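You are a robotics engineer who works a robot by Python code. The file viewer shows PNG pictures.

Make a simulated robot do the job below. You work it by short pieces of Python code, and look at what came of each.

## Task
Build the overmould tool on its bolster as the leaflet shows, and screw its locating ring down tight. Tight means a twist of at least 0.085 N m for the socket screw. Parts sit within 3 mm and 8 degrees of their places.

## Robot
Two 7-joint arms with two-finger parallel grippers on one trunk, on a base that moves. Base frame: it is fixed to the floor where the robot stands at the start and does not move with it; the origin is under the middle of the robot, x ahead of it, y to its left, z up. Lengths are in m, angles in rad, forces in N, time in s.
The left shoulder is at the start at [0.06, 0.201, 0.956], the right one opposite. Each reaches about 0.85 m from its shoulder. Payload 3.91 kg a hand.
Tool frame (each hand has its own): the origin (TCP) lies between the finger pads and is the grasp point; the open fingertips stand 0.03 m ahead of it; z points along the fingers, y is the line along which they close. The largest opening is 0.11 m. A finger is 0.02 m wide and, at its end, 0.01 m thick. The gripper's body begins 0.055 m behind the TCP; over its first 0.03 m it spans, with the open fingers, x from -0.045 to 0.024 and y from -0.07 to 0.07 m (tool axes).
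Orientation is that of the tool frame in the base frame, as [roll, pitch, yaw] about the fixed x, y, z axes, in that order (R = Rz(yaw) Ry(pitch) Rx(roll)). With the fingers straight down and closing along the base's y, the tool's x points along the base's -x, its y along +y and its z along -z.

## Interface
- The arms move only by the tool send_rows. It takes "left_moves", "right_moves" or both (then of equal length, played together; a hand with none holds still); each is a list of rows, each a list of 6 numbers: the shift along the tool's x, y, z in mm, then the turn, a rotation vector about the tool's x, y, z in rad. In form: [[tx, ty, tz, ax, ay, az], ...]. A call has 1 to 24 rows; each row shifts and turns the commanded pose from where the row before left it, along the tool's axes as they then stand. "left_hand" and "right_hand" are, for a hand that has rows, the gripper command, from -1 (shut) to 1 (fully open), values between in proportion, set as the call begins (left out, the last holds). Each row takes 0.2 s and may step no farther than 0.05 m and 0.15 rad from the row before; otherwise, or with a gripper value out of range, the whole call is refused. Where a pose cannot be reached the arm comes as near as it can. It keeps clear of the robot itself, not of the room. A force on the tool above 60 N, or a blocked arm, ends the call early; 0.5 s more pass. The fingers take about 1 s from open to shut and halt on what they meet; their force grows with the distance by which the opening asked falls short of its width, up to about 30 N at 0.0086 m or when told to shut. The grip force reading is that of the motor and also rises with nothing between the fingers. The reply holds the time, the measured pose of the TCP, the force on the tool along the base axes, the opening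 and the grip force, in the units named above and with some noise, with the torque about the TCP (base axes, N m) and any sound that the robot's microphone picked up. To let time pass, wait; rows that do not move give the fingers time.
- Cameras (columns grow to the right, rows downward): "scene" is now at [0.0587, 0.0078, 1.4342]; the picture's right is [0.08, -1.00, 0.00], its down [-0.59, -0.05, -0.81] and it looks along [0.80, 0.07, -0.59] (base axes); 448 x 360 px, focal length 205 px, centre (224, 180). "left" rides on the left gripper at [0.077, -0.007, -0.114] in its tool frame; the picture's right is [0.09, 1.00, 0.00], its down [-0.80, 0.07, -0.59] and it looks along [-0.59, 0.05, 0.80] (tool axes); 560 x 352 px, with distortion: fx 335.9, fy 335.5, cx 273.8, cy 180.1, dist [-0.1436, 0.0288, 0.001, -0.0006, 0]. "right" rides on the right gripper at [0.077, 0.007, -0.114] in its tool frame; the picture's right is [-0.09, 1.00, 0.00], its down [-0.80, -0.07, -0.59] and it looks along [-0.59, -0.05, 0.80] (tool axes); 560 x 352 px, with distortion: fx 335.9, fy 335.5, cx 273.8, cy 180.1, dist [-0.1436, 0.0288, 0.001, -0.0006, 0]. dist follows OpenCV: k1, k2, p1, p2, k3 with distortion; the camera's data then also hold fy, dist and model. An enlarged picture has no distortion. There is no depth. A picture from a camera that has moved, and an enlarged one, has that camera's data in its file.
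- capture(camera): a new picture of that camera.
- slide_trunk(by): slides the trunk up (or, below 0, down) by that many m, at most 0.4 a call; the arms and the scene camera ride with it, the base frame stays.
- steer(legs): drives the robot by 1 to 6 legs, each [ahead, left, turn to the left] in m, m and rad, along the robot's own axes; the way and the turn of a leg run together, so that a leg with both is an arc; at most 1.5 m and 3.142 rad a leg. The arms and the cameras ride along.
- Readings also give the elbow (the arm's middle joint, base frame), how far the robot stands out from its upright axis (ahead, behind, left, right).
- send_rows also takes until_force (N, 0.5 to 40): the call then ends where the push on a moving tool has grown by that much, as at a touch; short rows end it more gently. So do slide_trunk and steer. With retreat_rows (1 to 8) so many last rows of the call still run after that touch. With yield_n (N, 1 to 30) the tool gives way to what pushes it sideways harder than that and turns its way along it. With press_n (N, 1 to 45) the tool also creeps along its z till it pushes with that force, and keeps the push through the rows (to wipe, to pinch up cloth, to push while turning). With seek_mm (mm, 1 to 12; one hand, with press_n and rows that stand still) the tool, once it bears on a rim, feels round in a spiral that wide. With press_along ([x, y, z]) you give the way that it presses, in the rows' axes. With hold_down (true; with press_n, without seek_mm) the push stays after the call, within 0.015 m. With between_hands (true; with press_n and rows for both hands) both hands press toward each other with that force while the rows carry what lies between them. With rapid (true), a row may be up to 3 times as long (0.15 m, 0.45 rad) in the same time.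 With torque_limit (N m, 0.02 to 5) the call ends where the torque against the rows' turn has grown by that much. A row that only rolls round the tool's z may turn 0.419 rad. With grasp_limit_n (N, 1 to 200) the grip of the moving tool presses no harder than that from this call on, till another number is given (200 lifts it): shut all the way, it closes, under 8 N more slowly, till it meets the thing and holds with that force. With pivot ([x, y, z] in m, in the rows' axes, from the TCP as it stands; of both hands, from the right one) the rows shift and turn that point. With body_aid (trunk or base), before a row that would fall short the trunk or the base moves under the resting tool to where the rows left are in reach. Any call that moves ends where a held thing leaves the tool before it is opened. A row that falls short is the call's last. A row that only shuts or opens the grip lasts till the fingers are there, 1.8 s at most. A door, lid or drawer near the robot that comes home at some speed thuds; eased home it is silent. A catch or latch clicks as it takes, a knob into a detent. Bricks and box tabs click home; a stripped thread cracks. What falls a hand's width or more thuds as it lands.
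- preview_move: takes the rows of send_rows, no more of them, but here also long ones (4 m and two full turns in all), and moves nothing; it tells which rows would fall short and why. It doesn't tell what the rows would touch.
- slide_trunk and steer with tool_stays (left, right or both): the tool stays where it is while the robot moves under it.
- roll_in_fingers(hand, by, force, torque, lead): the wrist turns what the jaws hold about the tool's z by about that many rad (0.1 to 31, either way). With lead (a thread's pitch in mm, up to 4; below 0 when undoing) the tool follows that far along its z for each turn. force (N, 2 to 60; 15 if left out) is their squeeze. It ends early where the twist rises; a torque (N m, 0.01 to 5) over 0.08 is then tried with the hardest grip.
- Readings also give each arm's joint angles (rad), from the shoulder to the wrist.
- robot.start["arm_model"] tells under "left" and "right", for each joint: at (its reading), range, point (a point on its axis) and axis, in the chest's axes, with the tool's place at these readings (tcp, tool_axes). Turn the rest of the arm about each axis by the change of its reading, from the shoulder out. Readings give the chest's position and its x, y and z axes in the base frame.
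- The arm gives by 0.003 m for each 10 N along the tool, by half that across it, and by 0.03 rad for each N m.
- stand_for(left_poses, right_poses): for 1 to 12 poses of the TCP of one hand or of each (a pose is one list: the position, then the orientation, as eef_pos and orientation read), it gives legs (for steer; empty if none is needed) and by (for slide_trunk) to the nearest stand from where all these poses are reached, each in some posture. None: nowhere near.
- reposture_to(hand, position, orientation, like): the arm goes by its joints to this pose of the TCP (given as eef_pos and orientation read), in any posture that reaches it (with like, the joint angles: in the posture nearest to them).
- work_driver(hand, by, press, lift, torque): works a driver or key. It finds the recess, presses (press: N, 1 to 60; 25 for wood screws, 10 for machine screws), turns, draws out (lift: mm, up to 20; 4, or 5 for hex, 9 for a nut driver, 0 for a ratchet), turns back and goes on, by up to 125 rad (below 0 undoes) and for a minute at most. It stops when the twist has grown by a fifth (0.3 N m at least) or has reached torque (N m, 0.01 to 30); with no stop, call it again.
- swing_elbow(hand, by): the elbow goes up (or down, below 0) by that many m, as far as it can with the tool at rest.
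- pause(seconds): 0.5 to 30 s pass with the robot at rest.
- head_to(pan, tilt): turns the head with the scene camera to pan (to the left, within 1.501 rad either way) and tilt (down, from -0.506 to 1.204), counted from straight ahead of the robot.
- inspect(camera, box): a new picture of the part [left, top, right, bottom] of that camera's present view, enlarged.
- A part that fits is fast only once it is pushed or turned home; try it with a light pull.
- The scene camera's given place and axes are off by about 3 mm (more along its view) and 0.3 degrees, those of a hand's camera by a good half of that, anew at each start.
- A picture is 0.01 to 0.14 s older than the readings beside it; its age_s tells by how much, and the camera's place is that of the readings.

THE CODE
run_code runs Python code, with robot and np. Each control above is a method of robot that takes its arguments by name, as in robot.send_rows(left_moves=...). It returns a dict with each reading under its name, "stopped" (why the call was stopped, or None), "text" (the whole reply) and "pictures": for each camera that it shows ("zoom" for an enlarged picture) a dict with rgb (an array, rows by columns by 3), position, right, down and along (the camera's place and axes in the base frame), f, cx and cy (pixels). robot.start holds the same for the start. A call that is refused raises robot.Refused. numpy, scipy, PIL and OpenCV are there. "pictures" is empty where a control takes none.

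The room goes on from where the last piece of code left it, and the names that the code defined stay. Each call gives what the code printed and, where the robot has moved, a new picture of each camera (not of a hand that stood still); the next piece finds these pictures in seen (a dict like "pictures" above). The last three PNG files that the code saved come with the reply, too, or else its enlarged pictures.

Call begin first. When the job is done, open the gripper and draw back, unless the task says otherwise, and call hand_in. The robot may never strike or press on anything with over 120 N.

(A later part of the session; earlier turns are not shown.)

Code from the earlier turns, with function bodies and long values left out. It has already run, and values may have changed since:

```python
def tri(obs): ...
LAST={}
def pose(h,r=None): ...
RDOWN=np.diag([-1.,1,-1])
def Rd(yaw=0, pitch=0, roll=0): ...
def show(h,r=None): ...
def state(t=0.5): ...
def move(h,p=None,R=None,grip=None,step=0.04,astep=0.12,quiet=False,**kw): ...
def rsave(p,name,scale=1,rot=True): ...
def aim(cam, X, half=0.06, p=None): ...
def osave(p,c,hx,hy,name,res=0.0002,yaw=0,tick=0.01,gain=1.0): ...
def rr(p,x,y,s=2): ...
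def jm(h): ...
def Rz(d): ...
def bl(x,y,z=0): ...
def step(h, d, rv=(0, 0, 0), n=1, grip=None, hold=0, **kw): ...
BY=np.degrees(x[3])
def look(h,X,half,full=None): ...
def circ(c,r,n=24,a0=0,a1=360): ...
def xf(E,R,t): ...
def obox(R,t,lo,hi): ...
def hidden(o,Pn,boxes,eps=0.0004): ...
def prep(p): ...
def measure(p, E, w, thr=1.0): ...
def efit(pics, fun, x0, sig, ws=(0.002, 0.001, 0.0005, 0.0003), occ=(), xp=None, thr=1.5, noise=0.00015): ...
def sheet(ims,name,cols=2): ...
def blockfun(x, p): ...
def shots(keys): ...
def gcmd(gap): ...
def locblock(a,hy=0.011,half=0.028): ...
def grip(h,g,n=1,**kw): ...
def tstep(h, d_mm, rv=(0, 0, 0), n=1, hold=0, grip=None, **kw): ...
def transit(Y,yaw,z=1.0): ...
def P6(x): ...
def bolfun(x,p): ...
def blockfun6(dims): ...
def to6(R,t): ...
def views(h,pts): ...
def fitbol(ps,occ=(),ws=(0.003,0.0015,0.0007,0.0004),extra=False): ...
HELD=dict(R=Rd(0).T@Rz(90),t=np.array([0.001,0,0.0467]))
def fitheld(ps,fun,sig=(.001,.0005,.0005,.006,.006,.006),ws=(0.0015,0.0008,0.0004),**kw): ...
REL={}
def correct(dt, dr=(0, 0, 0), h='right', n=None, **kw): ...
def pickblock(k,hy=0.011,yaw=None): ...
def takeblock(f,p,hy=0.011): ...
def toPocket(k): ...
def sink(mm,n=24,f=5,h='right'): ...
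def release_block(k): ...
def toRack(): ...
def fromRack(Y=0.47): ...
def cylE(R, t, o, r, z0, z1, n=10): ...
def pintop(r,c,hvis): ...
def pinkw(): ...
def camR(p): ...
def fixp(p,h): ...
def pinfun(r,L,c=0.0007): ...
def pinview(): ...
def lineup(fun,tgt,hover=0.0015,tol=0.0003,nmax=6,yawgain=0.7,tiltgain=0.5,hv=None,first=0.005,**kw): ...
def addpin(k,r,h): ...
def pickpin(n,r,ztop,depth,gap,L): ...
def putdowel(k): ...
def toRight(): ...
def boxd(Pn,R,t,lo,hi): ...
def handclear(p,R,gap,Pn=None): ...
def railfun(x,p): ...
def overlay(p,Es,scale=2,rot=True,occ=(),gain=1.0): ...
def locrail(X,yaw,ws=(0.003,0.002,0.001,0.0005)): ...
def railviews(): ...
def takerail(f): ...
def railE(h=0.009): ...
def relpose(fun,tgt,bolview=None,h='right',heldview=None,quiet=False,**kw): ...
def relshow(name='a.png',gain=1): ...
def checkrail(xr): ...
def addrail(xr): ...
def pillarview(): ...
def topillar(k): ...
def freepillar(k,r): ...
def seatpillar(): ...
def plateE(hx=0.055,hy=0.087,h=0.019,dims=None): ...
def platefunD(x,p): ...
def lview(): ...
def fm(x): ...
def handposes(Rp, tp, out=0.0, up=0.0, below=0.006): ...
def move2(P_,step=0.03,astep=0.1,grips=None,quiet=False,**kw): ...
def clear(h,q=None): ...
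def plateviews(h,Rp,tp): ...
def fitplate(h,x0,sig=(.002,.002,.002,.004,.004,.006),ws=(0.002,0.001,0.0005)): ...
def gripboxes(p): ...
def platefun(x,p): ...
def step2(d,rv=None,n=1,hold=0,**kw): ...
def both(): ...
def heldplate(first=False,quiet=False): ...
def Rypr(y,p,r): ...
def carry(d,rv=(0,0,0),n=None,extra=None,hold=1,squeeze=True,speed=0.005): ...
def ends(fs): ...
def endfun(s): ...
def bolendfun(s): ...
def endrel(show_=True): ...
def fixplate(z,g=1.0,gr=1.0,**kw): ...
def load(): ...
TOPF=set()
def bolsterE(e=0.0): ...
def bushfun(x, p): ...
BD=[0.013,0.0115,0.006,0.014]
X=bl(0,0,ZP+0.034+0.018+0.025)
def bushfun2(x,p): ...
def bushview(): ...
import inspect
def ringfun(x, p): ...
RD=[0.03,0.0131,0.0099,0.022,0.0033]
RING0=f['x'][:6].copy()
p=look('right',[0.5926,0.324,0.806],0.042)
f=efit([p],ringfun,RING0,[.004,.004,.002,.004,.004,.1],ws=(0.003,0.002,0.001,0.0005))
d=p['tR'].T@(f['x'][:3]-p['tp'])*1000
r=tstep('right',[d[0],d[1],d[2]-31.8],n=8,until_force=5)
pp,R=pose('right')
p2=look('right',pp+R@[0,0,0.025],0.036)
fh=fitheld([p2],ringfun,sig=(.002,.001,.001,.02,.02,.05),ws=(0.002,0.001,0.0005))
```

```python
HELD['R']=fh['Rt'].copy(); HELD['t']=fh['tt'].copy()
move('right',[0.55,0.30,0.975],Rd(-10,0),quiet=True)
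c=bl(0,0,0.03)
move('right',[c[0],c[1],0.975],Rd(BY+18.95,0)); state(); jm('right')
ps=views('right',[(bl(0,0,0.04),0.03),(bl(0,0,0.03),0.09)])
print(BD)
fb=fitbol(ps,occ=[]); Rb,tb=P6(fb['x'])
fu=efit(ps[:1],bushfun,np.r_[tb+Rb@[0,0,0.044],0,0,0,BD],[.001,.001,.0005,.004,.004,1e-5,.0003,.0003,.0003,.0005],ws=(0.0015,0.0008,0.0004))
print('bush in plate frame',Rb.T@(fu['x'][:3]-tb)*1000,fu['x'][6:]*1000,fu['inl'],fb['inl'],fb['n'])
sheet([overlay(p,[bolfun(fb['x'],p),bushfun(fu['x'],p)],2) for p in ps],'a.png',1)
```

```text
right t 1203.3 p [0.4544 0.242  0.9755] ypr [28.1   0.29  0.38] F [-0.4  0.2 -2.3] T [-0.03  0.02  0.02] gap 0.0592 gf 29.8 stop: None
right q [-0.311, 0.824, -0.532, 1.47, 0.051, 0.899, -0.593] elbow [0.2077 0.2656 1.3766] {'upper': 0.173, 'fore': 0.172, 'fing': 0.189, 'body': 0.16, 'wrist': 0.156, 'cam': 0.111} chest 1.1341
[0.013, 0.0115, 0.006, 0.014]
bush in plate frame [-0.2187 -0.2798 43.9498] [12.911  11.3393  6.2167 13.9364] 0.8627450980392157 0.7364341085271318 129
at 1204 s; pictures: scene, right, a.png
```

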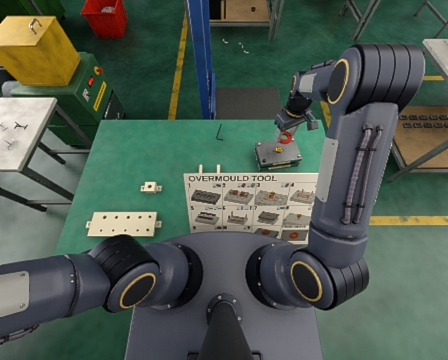

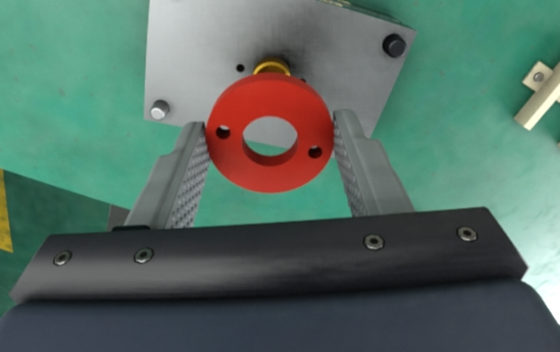

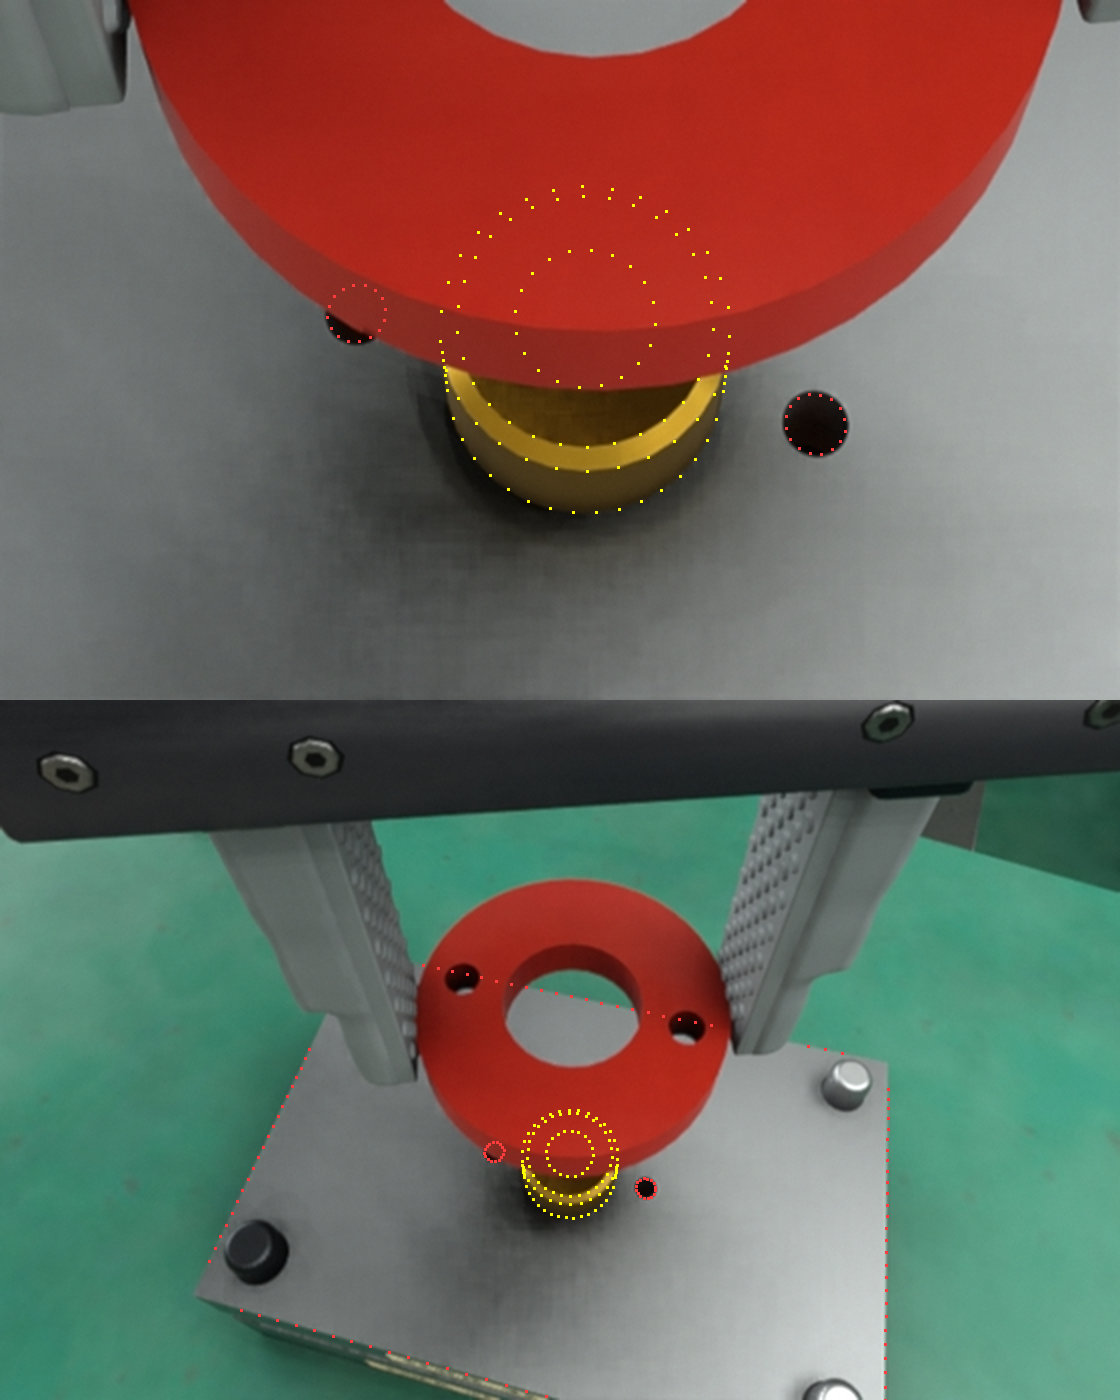

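```python
TOPF.add(1); TOPF.add(-1)
c=bl(0,0,0.044)
move('right',[c[0],c[1],c[2]+0.032+0.012],None)
def ringview():
    pp,R=pose('right'); return (pp+R@[0,0,0.025],0.034)
BV=[(bl(-0.02,0.045,0.03),0.05),(bl(-0.02,-0.045,0.03),0.05),(bl(0.0,0,0.03),0.09)]
t,r=lineup(ringfun,(-0.0002,-0.0002,0.044),hover=0.0015,tol=0.00025,hv=ringview,bolview=BV,sig=(.001,.001,.001,.006,.006,.02),ws=(0.0015,0.0008,0.0004))
relshow()
```

```text
right t 1204.7 p [0.4536 0.2435 0.9199] ypr [28.16  0.23  0.32] F [-0.7 -0.6 -2.3] T [ 0.02 -0.    0.02] gap 0.0592 gf 29.8 stop: None
off mm [ 1.07  1.05 12.71] deg [ 0.68 -0.19 -0.5 ] | held [-0.52  0.09 31.96] 128 0.94 | bol [-0.7  0.2 -0.4] 195 0.82 F [-0.9 -0.6 -1.7]
off mm [-0.79 -0.3   5.28] deg [0.13 0.02 0.21] | held [-0.45  0.11 31.8 ] 127 0.99 | bol [-0.5 -0.   0.4] 213 0.85 F [ 0.3 -0.1 -1.8]
off mm [0.23 0.17 3.25] deg [0.08 0.02 0.2 ] | held [-0.42  0.1  31.78] 127 0.99 | bol [-0.4  0.1  0. ] 209 0.85 F [ 0.2 -0.4 -1.7]
off mm [ 0.09 -0.27  2.13] deg [0.11 0.   0.22] | held [-0.42  0.11 31.73] 126 0.98 | bol [-0.3  0.5 -0.6] 209 0.84 F [ 1.3  0.4 -1.7]
off mm [-1.06 -0.49  1.01] deg [ 0.11  0.07 -0.28] | held [-0.42  0.11 31.74] 126 0.98 | bol [-0.2  0.3  0.1] 213 0.85 F [ 0.4  0.1 -1.6]
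off mm [-0.05 -0.03  1.86] deg [ 0.08  0.09 -0.29] | held [-0.41  0.11 31.74] 126 0.98 | bol [-0.3 -0.5  0. ] 216 0.85 F [ 0.2  0.8 -1.6]
at 1210 s; pictures: scene, right, a.png
```

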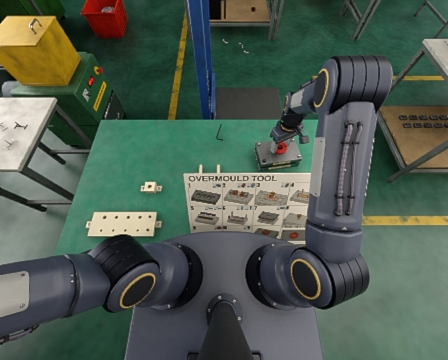

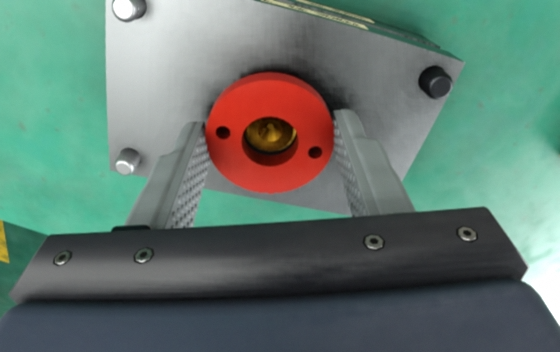

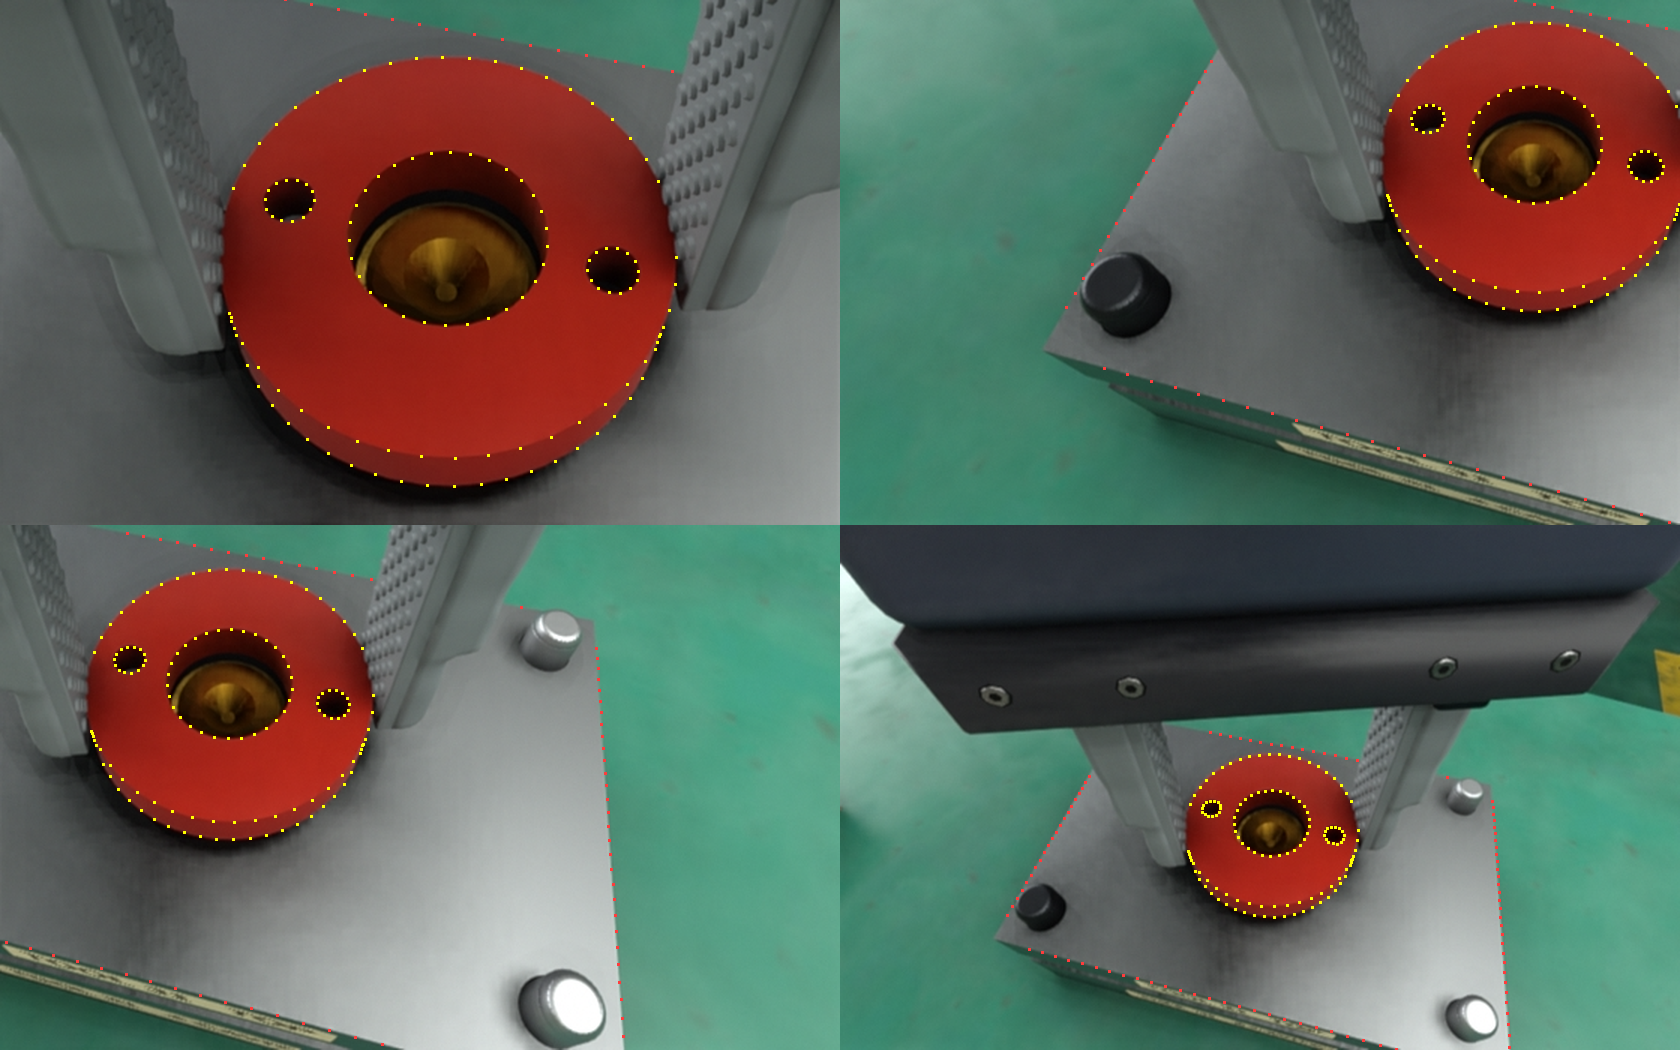

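```python
s=sink(17,f=6)
t,r=relpose(ringfun,(0,0,0.030),heldview=ringview(),bolview=BV,sig=(.001,.001,.001,.006,.006,.02),ws=(0.0015,0.0008,0.0004))
show('right')
rsave(REL['ps'][0],'a.png',scale=2)
```

```text
sank 17.2 of 17 F [-0.2 -0.3  0.5] 
off mm [ 0.3   0.19 -0.06] deg [ 0.13 -0.11 -0.26] | held [-0.52  0.11 31.85] 122 0.9 | bol [-0.5 -0.1 -0.5] 180 0.84 F [-0.5 -0.9  0.6]
right t 1215.8 p [0.4528 0.2431 0.8909] ypr [28.21 -0.23 -0.21] F [-0.5 -0.9  0.6] T [ 0.03  0.05 -0.01] gap 0.0592 gf 30.2 stop: None
at 1216 s; pictures: scene, right, a.png
```

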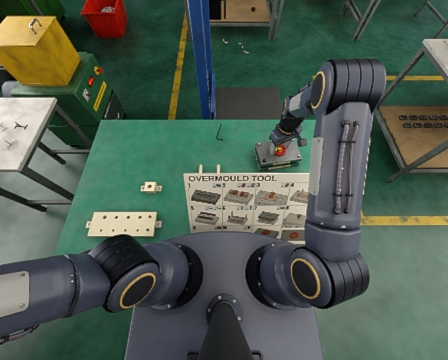

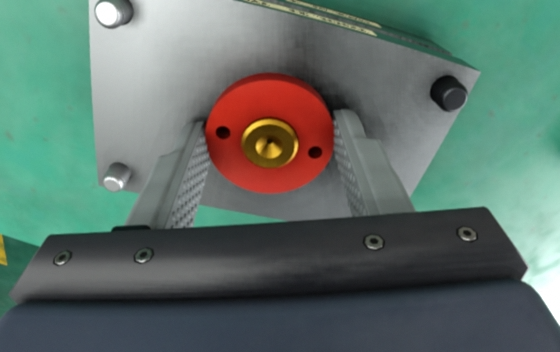

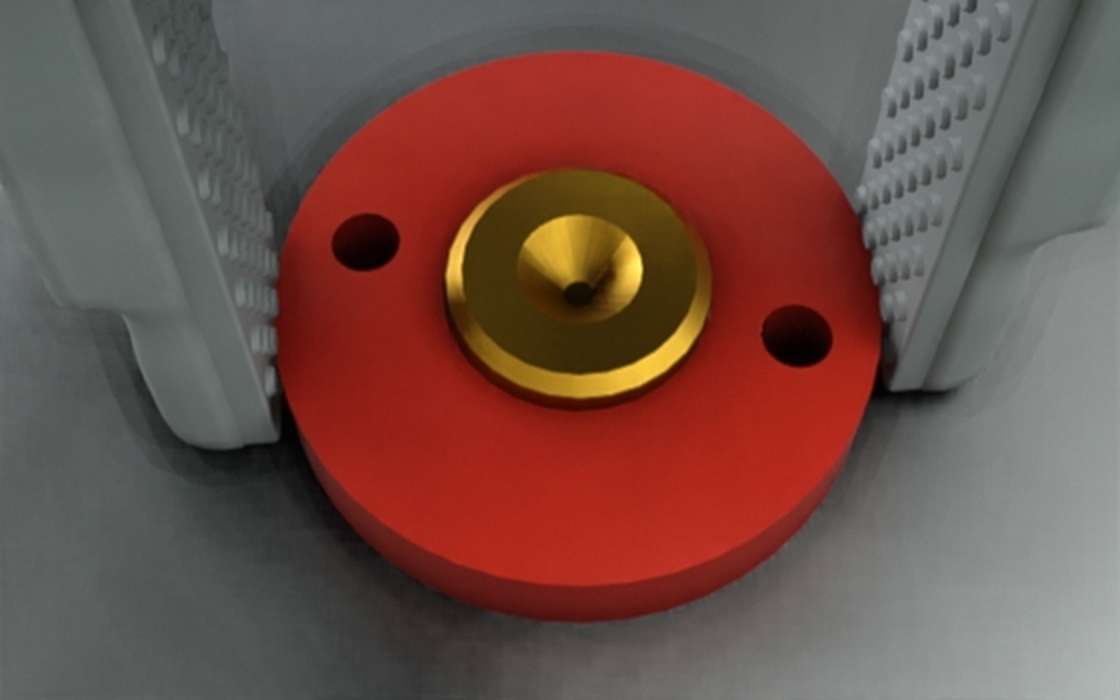

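```python
sink(1.0,n=4,f=5)
grip('right',gcmd(0.075))
step('right',[0,0,0.04],n=4)
c=bl(0.06,0,0.030)
move('right',[c[0],c[1],0.925],Rd(BY,0)); state()
ps=views('right',[(bl(0,0,0.04),0.034),(bl(0,0,0.03),0.09)])
fb=fitbol(ps); Rb,tb=P6(fb['x'])
fr=efit(ps[:1],ringfun,np.r_[tb+Rb@[0,0,0.03],fb['x'][3:6]],[.001,.001,.0005,.004,.004,.03],ws=(0.0015,0.0008,0.0004))
print('ring in plate frame',Rb.T@(fr['x'][:3]-tb)*1000,np.degrees(fr['x'][3:]-fb['x'][3:]),fr['inl'],fb['inl'],fb['n'])
rsave(ps[0],'a.png',scale=2)
```

```text
sank 0.1 of 1.0 F [0.3 0.9 4.5] 
right t 1219.4 p [0.4534 0.2432 0.8909] ypr [28.21 -0.29 -0.15] F [0.6 0.4 0.5] T [ 0.   -0.03 -0.01] gap 0.0751 gf 0.0 stop: None
right t 1221.7 p [0.5135 0.2541 0.9244] ypr [9.31 0.11 0.02] F [ 0.3 -0.4 -0.5] T [ 0.02 -0.01  0.04] gap 0.0751 gf 0.0 stop: None
ring in plate frame [-0.0115  0.2599 29.8896] [ 0.005   0.0195 -0.4093] 0.7872340425531915 0.9565217391304348 92
at 1222 s; pictures: scene, right, a.png
```

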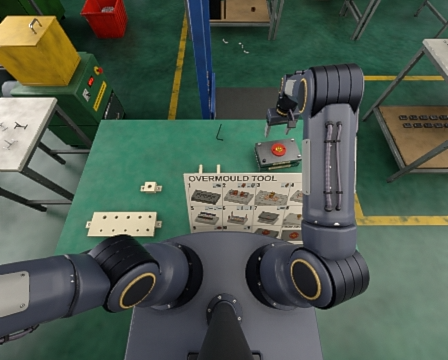

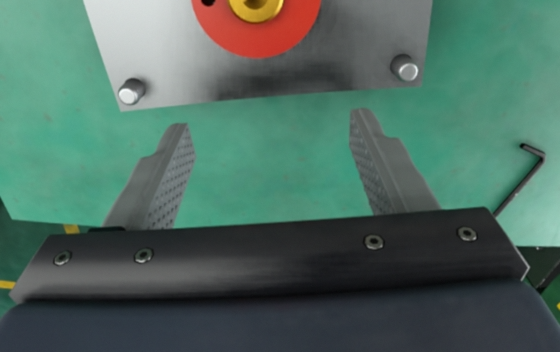

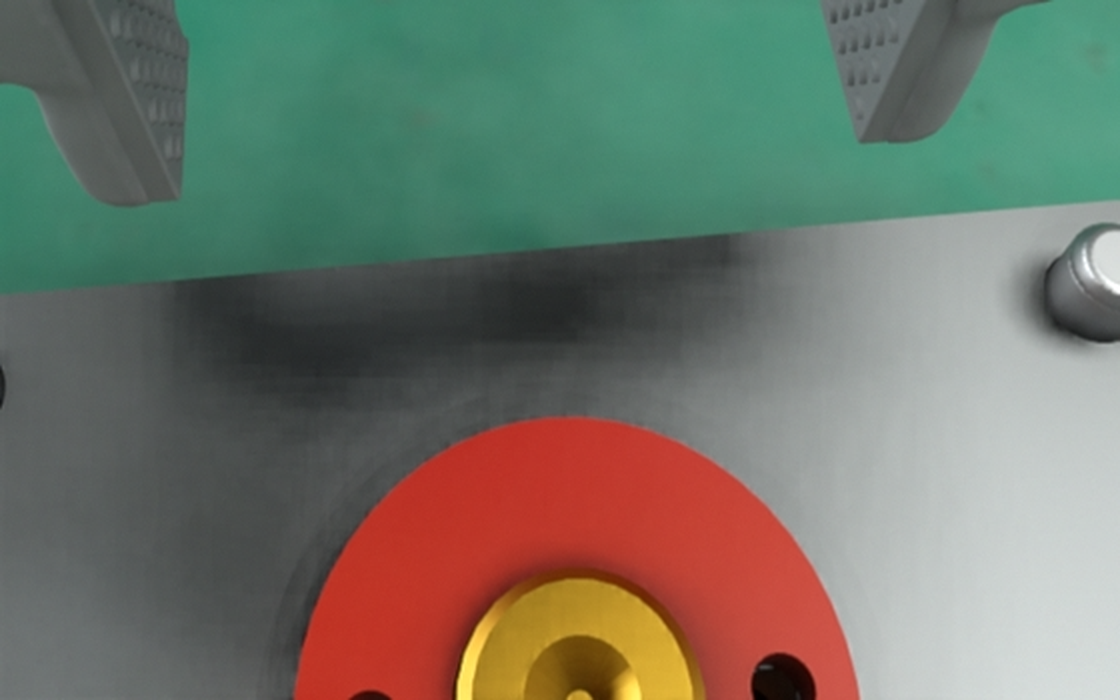

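```python
RINGP=np.r_[Rb.T@(fr['x'][:3]-tb),fr['x'][5]-fb['x'][5]]
transit(0.70,0)
move('right',[0.56,0.50,0.90],Rd(0,0)); state(); jm('right')
pk=look('right',[0.61,0.50,0.803],0.055)
rsave(pk,'a.png',scale=2)
osave(pk,[0.61,0.50,0.803],0.06,0.045,'b.png',res=0.00012)
```

```text
base [-0.0864  0.7004 -0.003 ] stop: None
right q [-0.438, 0.848, -0.646, 1.426, 0.14, 0.981, -0.108] elbow [0.2047 0.523  1.3777] {'upper': 0.173, 'fore': 0.189, 'fing': 0.217, 'body': 0.198, 'wrist': 0.188, 'cam': 0.127} chest 1.1327
right t 1230.3 p [0.56   0.4995 0.902 ] ypr [ 0.02 -0.11  0.21] F [-0.5 -0.5 -0.7] T [-0.   -0.02  0.01] gap 0.0751 gf 0.0 stop: None
right q [-0.201, 1.237, -0.553, 0.901, 0.199, 1.065, -0.096] elbow [0.2864 0.5223 1.2596] {'upper': 0.099, 'fore': 0.141, 'fing': 0.293, 'body': 0.299, 'wrist': 0.277, 'cam': 0.222} chest 1.1327
at 1231 s; pictures: scene, right, left, a.png, b.png
```

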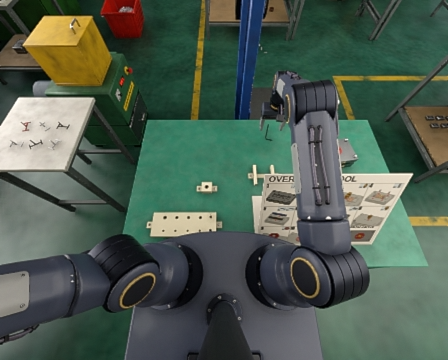

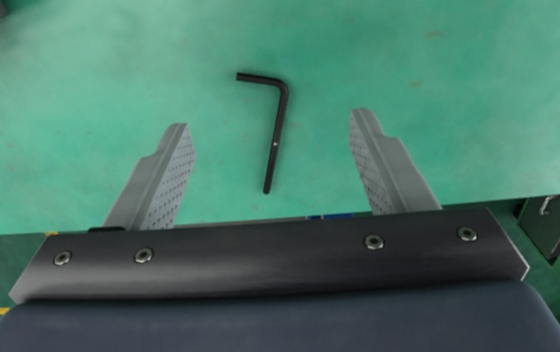

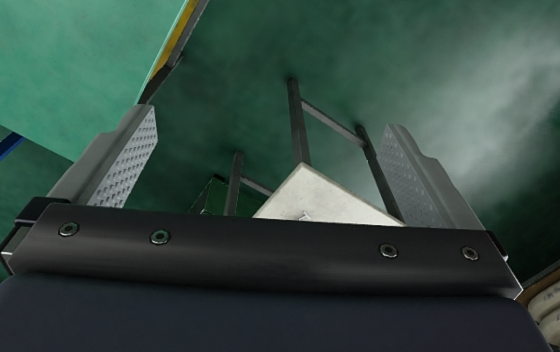

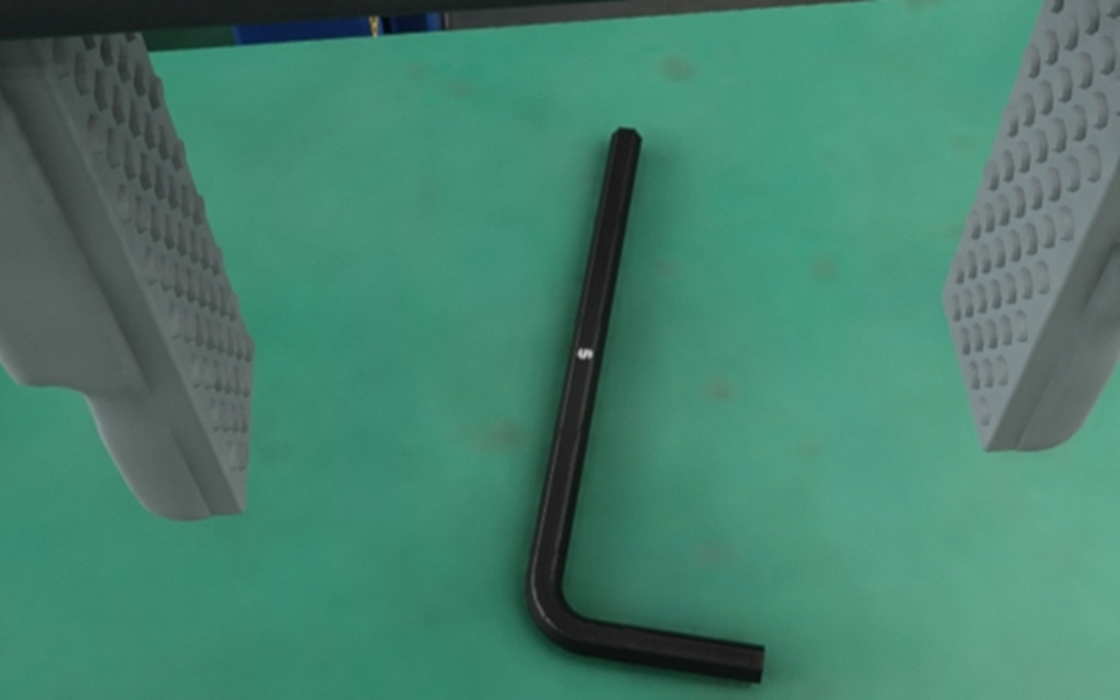

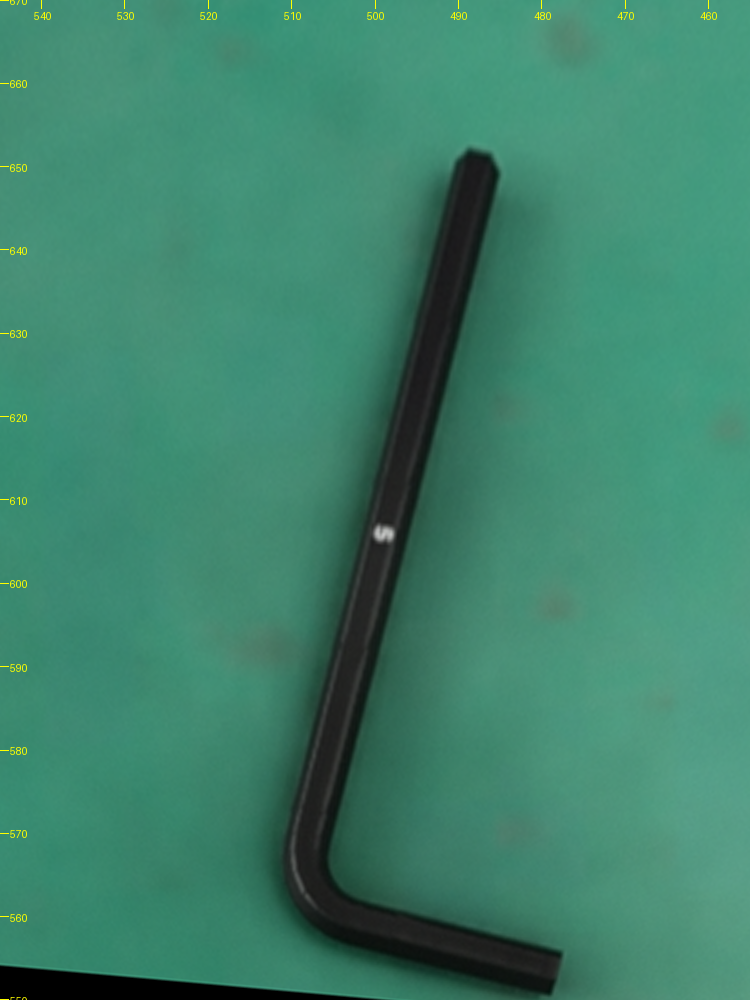

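```python
KEY0=dict(bend=(0.560,0.509),ltip=(0.650,0.4877),stip=(0.553,0.478),pic=pk)
toRack()
move('right',[0.1795,0.7533,0.96],Rd(0,0),grip=gcmd(0.03)); state(); jm('right')
```

```text
base [-0.0889  0.7362  0.007 ] stop: None
right q [-0.443, 0.838, -0.646, 1.442, 0.133, 0.969, -0.096] elbow [0.2023 0.5614 1.3831] {'upper': 0.174, 'fore': 0.188, 'fing': 0.215, 'body': 0.196, 'wrist': 0.186, 'cam': 0.124} chest 1.1325
base [-0.3282  0.7377 -0.005 ] stop: None
right q [-0.892, 1.121, -0.555, 1.15, 0.222, 1.152, 0.466] elbow [-0.075   0.7095  1.352 ] {'upper': 0.367, 'fore': 0.242, 'fing': 0.191, 'body': 0.179, 'wrist': 0.214, 'cam': 0.225} chest 1.1315
right t 1238.3 p [0.1811 0.8381 1.0196] ypr [-0.15 -0.06 -0.02] F [-0.1  0.2 -0.4] T [-0.04  0.03  0.  ] gap 0.0751 gf 0.1 stop: None
right t 1239.4 p [0.1798 0.7537 0.9604] ypr [-0.09  0.11  0.09] F [-0.6 -0.1  0.2] T [ 0.03 -0.04  0.02] gap 0.0298 gf 0.1 stop: None
right q [-0.782, 1.065, -0.548, 1.408, 0.202, 0.911, 0.316] elbow [-0.0537  0.6749  1.3588] {'upper': 0.355, 'fore': 0.144, 'fing': 0.13, 'body': 0.095, 'wrist': 0.117, 'cam': 0.136} chest 1.133
at 1240 s; pictures: scene, right, left
```

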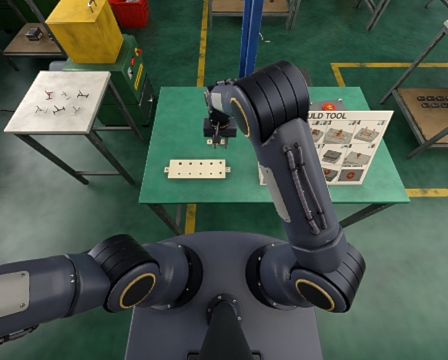

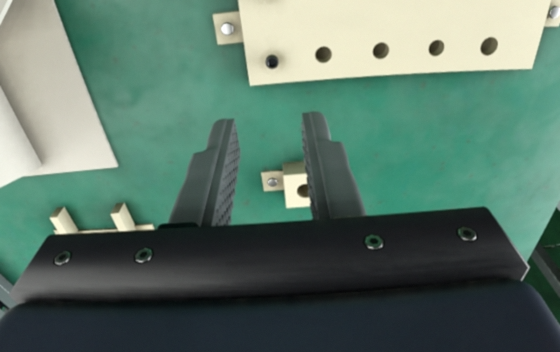

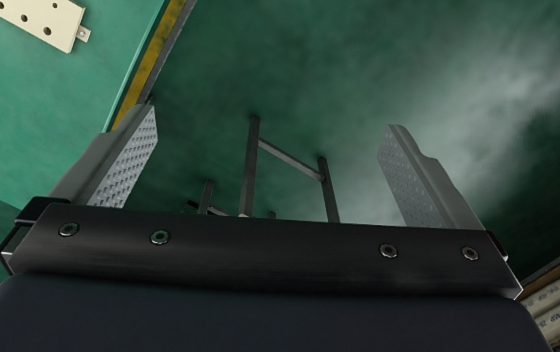

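```python
S1=np.array([0.1795,0.7533,0.816])
lf=aim('scene',np.array([0.11,0.38,0.86]),0.11)
move('right',[0.11,0.7533,0.875],Rd(0,0),quiet=True); state(); jm('right')
pa=look('right',S1-[0,0,0.003],0.016)
move('right',[0.1795,0.7533,0.865],Rd(0,0),quiet=True); state(); jm('right')
pb=look('right',S1-[0,0,0.003],0.016)
rsave(pa,'a.png',scale=1.5); rsave(pb,'b.png',scale=1.5); rsave(lf,'c.png',scale=2.5,rot=False)
```

```text
right q [-0.806, 1.138, -0.478, 1.677, 0.248, 0.579, 0.33] elbow [-0.053   0.6958  1.3392] {'upper': 0.348, 'fore': 0.14, 'fing': 0.128, 'body': 0.093, 'wrist': 0.117, 'cam': 0.141} chest 1.133
right q [-0.698, 1.248, -0.497, 1.4, 0.246, 0.723, 0.286] elbow [-0.0228  0.6956  1.3023] {'upper': 0.302, 'fore': 0.112, 'fing': 0.129, 'body': 0.093, 'wrist': 0.113, 'cam': 0.128} chest 1.1331
at 1243 s; pictures: scene, right, a.png, b.png, c.png
```

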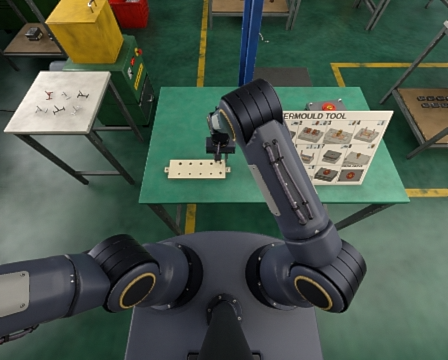

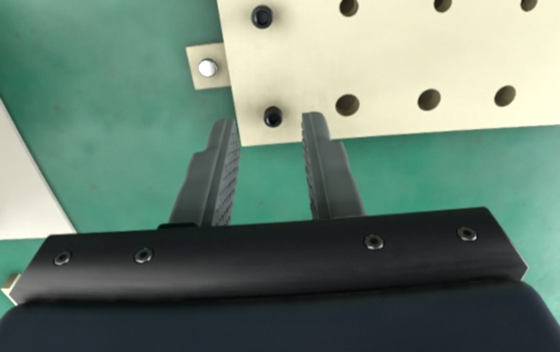

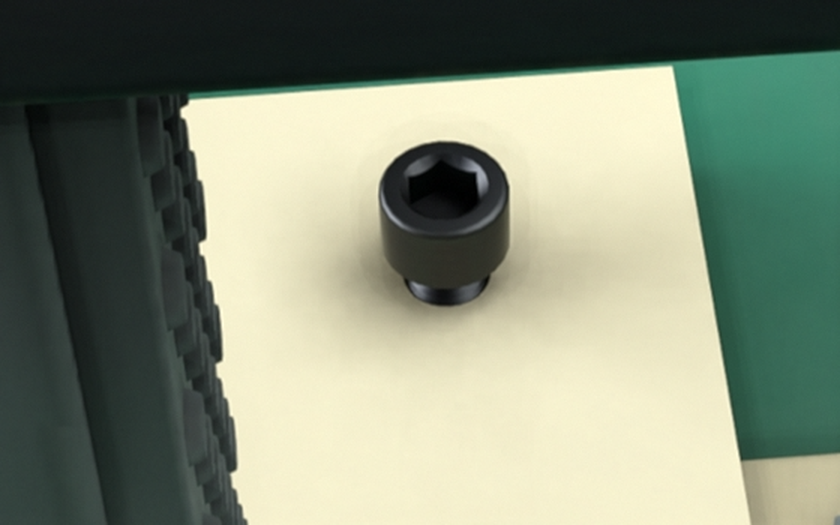

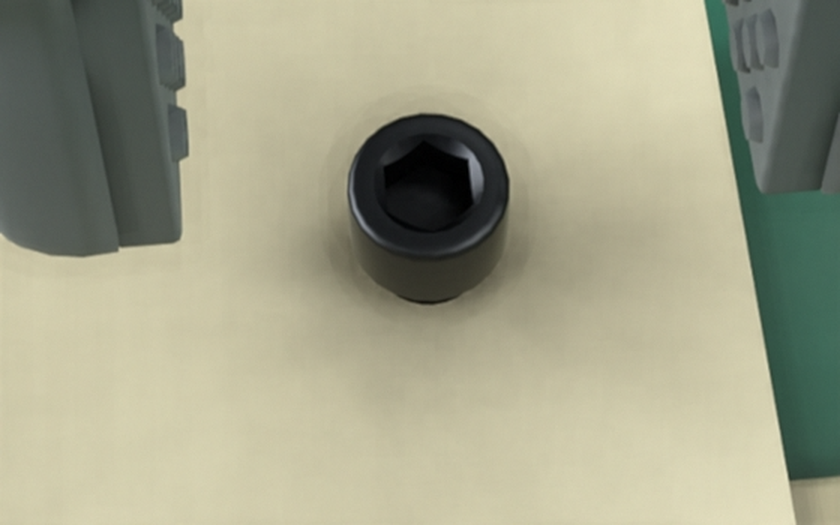

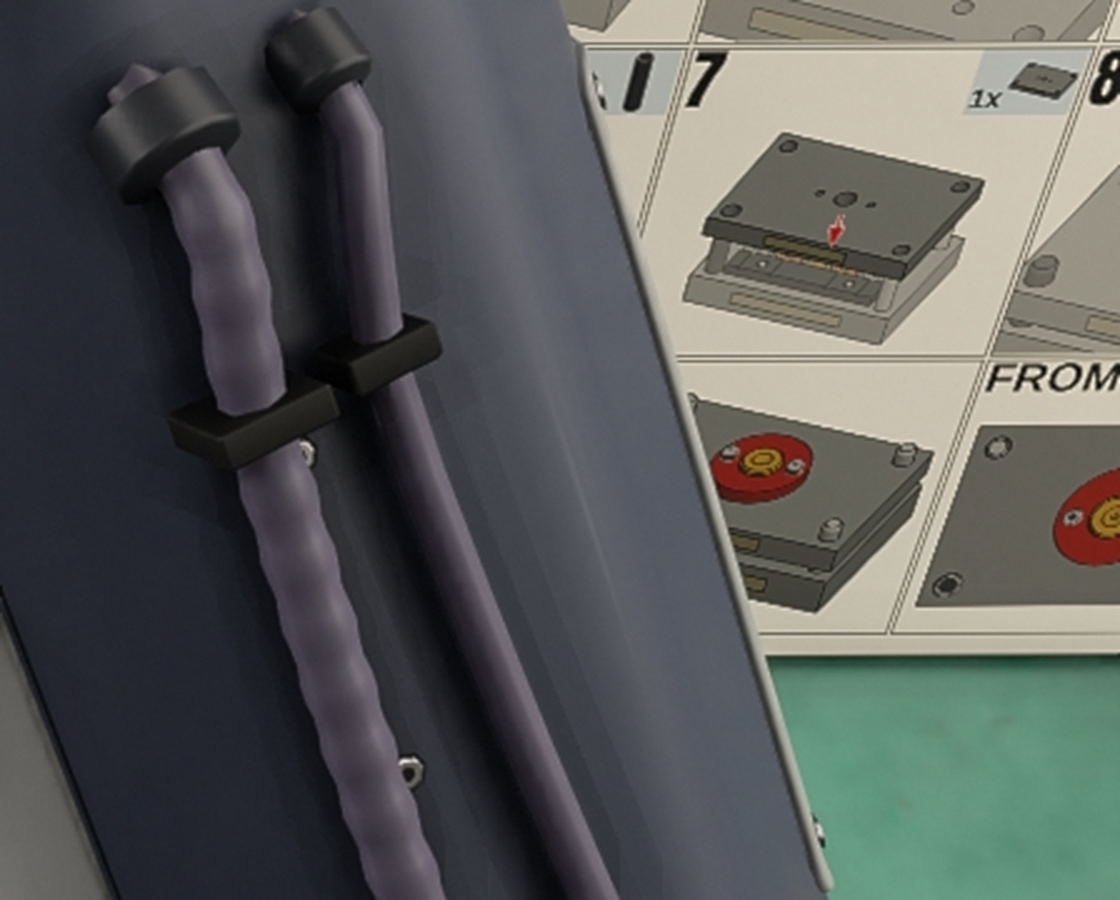

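```python
def headfun(x,p):  # origin: centre of the head's top face
    r,hh=x[6:8] if len(x)>6 else SD
    R,t=P6(x); S_,a=cylE(R,t,p['position'],r,-hh+0.0005,-0.0008,8)
    return xf(np.vstack([S_,circ([0,0,-0.0003],r-0.0001,20,a+100,a+260),circ([0,0,-hh],r,8,a-80,a-40),circ([0,0,-hh],r,8,a+40,a+80)]),R,t),[]
SD=[0.005,0.006]
X=tri([(pa,*rr(pa,444,186,1.5)),(pb,*rr(pb,428,184,1.5))]); print(X)
X=X[0] if isinstance(X,tuple) else X
f=efit([pa,pb],headfun,np.r_[X,0,0,0,SD],[.002,.002,.002,.02,.02,1e-5,.0005,.001],ws=(0.001,0.0006,0.0004))
print(f['x'],f['inl'])
fs=[efit([p],headfun,np.r_[X,0,0,0],[.002,.002,.002,.004,.004,1e-5],ws=(0.001,0.0006,0.0004)) for p in (pa,pb)]
print([ff['x'][:3] for ff in fs])
sheet([overlay(p,[headfun(f['x'],p)],1.5) for p in (pa,pb)],'a.png',2)
```

```text
Traceback (most recent call last):
  File "code123", line 6, in <module>
    X=tri([(pa,*rr(pa,444,186,1.5)),(pb,*rr(pb,428,184,1.5))]); print(X)
  File "code3", line 16, in tri
    for p,u,v in obs:
        ^^^^^
ValueError: too many values to unpack (expected 3)
at 1243 s; pictures: none, as the robot has not moved
```

```python
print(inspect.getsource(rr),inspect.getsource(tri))
X=tri([rr(pa,444,186,1.5),rr(pb,428,184,1.5)]); print(X)
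X=X[0] if isinstance(X,tuple) else X
f=efit([pa,pb],headfun,np.r_[X,0,0,0,SD],[.002,.002,.002,.02,.02,1e-5,.0005,.001],ws=(0.001,0.0006,0.0004))
print(f['x'],f['inl'])
fs=[efit([p],headfun,np.r_[X,0,0,0],[.002,.002,.002,.004,.004,1e-5],ws=(0.001,0.0006,0.0004)) for p in (pa,pb)]
print([ff['x'][:3] for ff in fs])
sheet([overlay(p,[headfun(f['x'],p)],1.5) for p in (pa,pb)],'a.png',2)
```

```text
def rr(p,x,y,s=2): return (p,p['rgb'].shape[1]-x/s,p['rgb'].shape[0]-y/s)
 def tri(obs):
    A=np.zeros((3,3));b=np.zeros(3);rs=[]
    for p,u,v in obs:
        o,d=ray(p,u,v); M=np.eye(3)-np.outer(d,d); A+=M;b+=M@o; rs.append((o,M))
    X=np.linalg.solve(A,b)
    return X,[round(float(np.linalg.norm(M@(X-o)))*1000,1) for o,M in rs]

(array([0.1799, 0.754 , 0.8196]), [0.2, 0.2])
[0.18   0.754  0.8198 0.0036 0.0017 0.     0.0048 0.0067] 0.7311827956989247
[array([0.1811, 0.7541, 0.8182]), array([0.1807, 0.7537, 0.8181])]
at 1243 s; pictures: a.png
```

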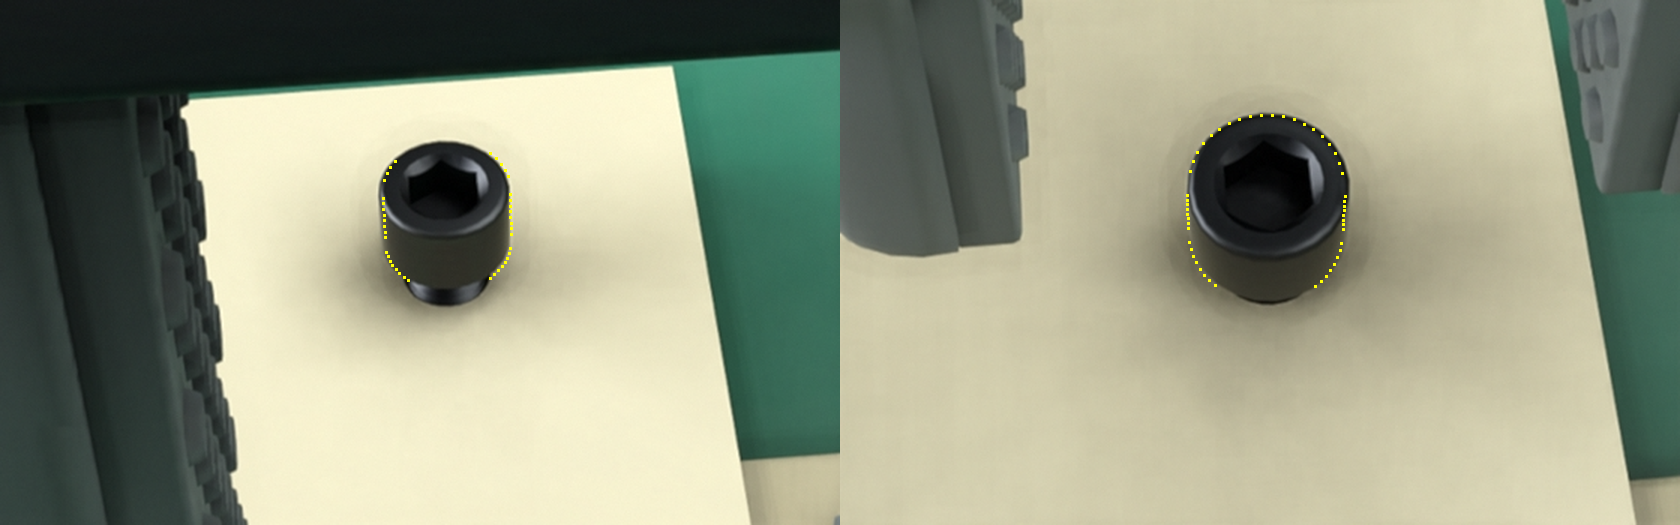

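```python
def headfit(X,sz=0.0004,half=0.016):
    state(); p=look('right',np.array(X)-[0,0,0.003],half)
    f=efit([p],headfun,np.r_[X,0,0,0],[.002,.002,sz,.004,.004,1e-5],ws=(0.0018,0.001,0.0006,0.0004))
    d=p['tR'].T@(f['x'][:3]-p['tp'])*1000; print('head',np.round(f['x'][:3],4),round(f['inl'],2),'tool',np.round(d,2))
    return p,f,d
p,f,d=headfit([0.1803,0.7538,0.819])
tstep('right',[d[0],d[1],d[2]-34],n=3)
p,f,d=headfit(f['x'][:3])
im1=overlay(p,[headfun(f['x'],p)],1.5)
r=tstep('right',[d[0],d[1],d[2]-(30-4.8)],n=6,until_force=4); assert not r['stopped']
p,f,d=headfit(f['x'][:3])
im2=overlay(p,[headfun(f['x'],p)],1.5)
sheet([im1,im2],'a.png',2)
```

```text
head [0.1803 0.7538 0.8189] 0.88 tool [-0.67  1.47 46.19]
head [0.1799 0.7546 0.8187] 0.78 tool [ 0.45 -0.04 33.8 ]
head [0.1806 0.7534 0.8188] 0.88 tool [-0.8  -0.06 25.93]
at 1247 s; pictures: scene, right, a.png
```

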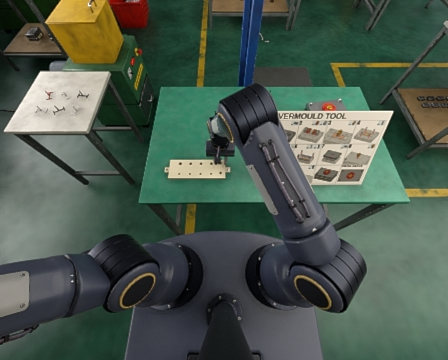

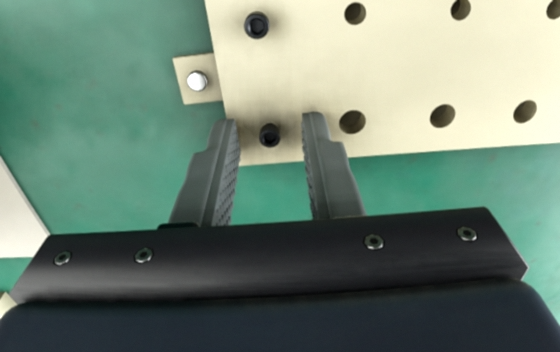

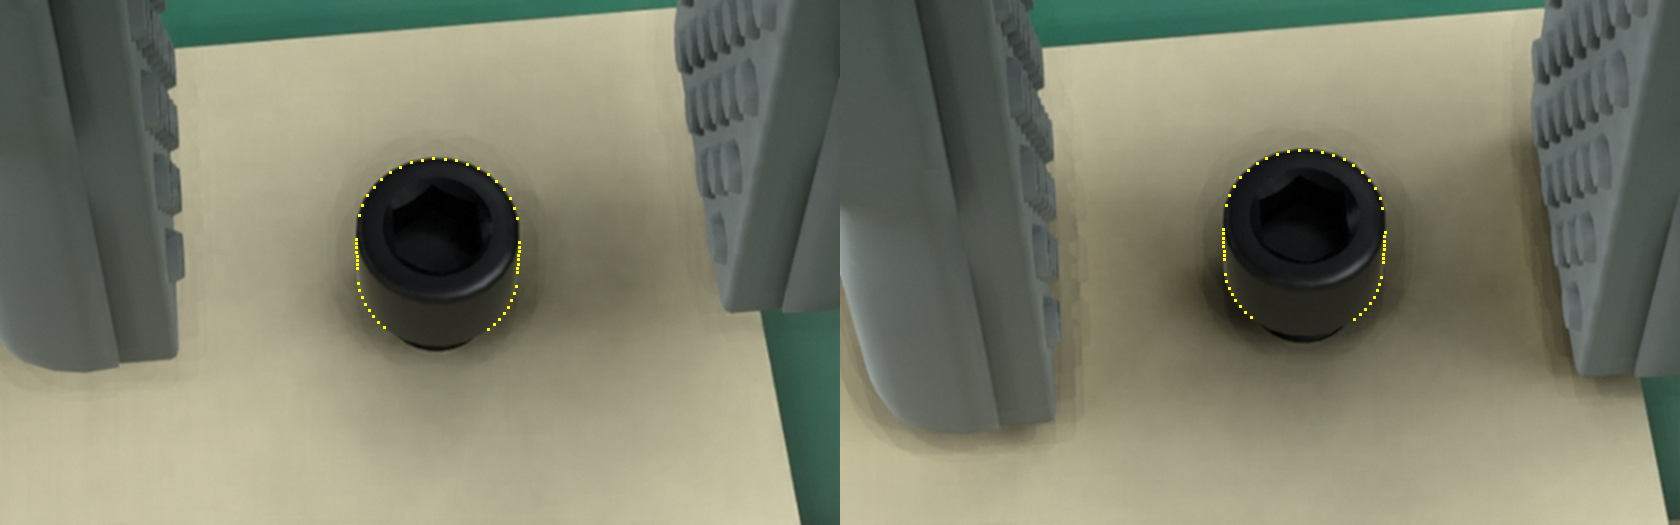

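```python
r=tstep('right',[d[0]*0.7,d[1],0.9],n=2,until_force=4)
p,f,d=headfit(f['x'][:3])
grip('right',-1)
assert LAST['right_finger_gap']>0.006
tstep('right',[0,0,-16],n=6); tstep('right',[0,0,-20],n=2); state(); show('right')
pp,R=pose('right'); p2=look('right',pp+R@[0,0,0.034],0.016)
rsave(p2,'a.png',scale=2)
```

```text
head [0.1795 0.7537 0.8187] 0.88 tool [ 0.52  0.17 24.42]
right t 1249.5 p [0.1806 0.7537 0.8429] ypr [ 0.48  0.06 -0.09] F [ 0.5 -0.7 -1.1] T [0.02 0.02 0.  ] gap 0.0082 gf 30.2 stop: None
right t 1252.5 p [0.1813 0.7537 0.8796] ypr [ 0.48  0.06 -0.09] F [ 0.6  0.7 -0.1] T [0.   0.02 0.  ] gap 0.0082 gf 30.4 stop: None
at 1252 s; pictures: scene, right, a.png
```

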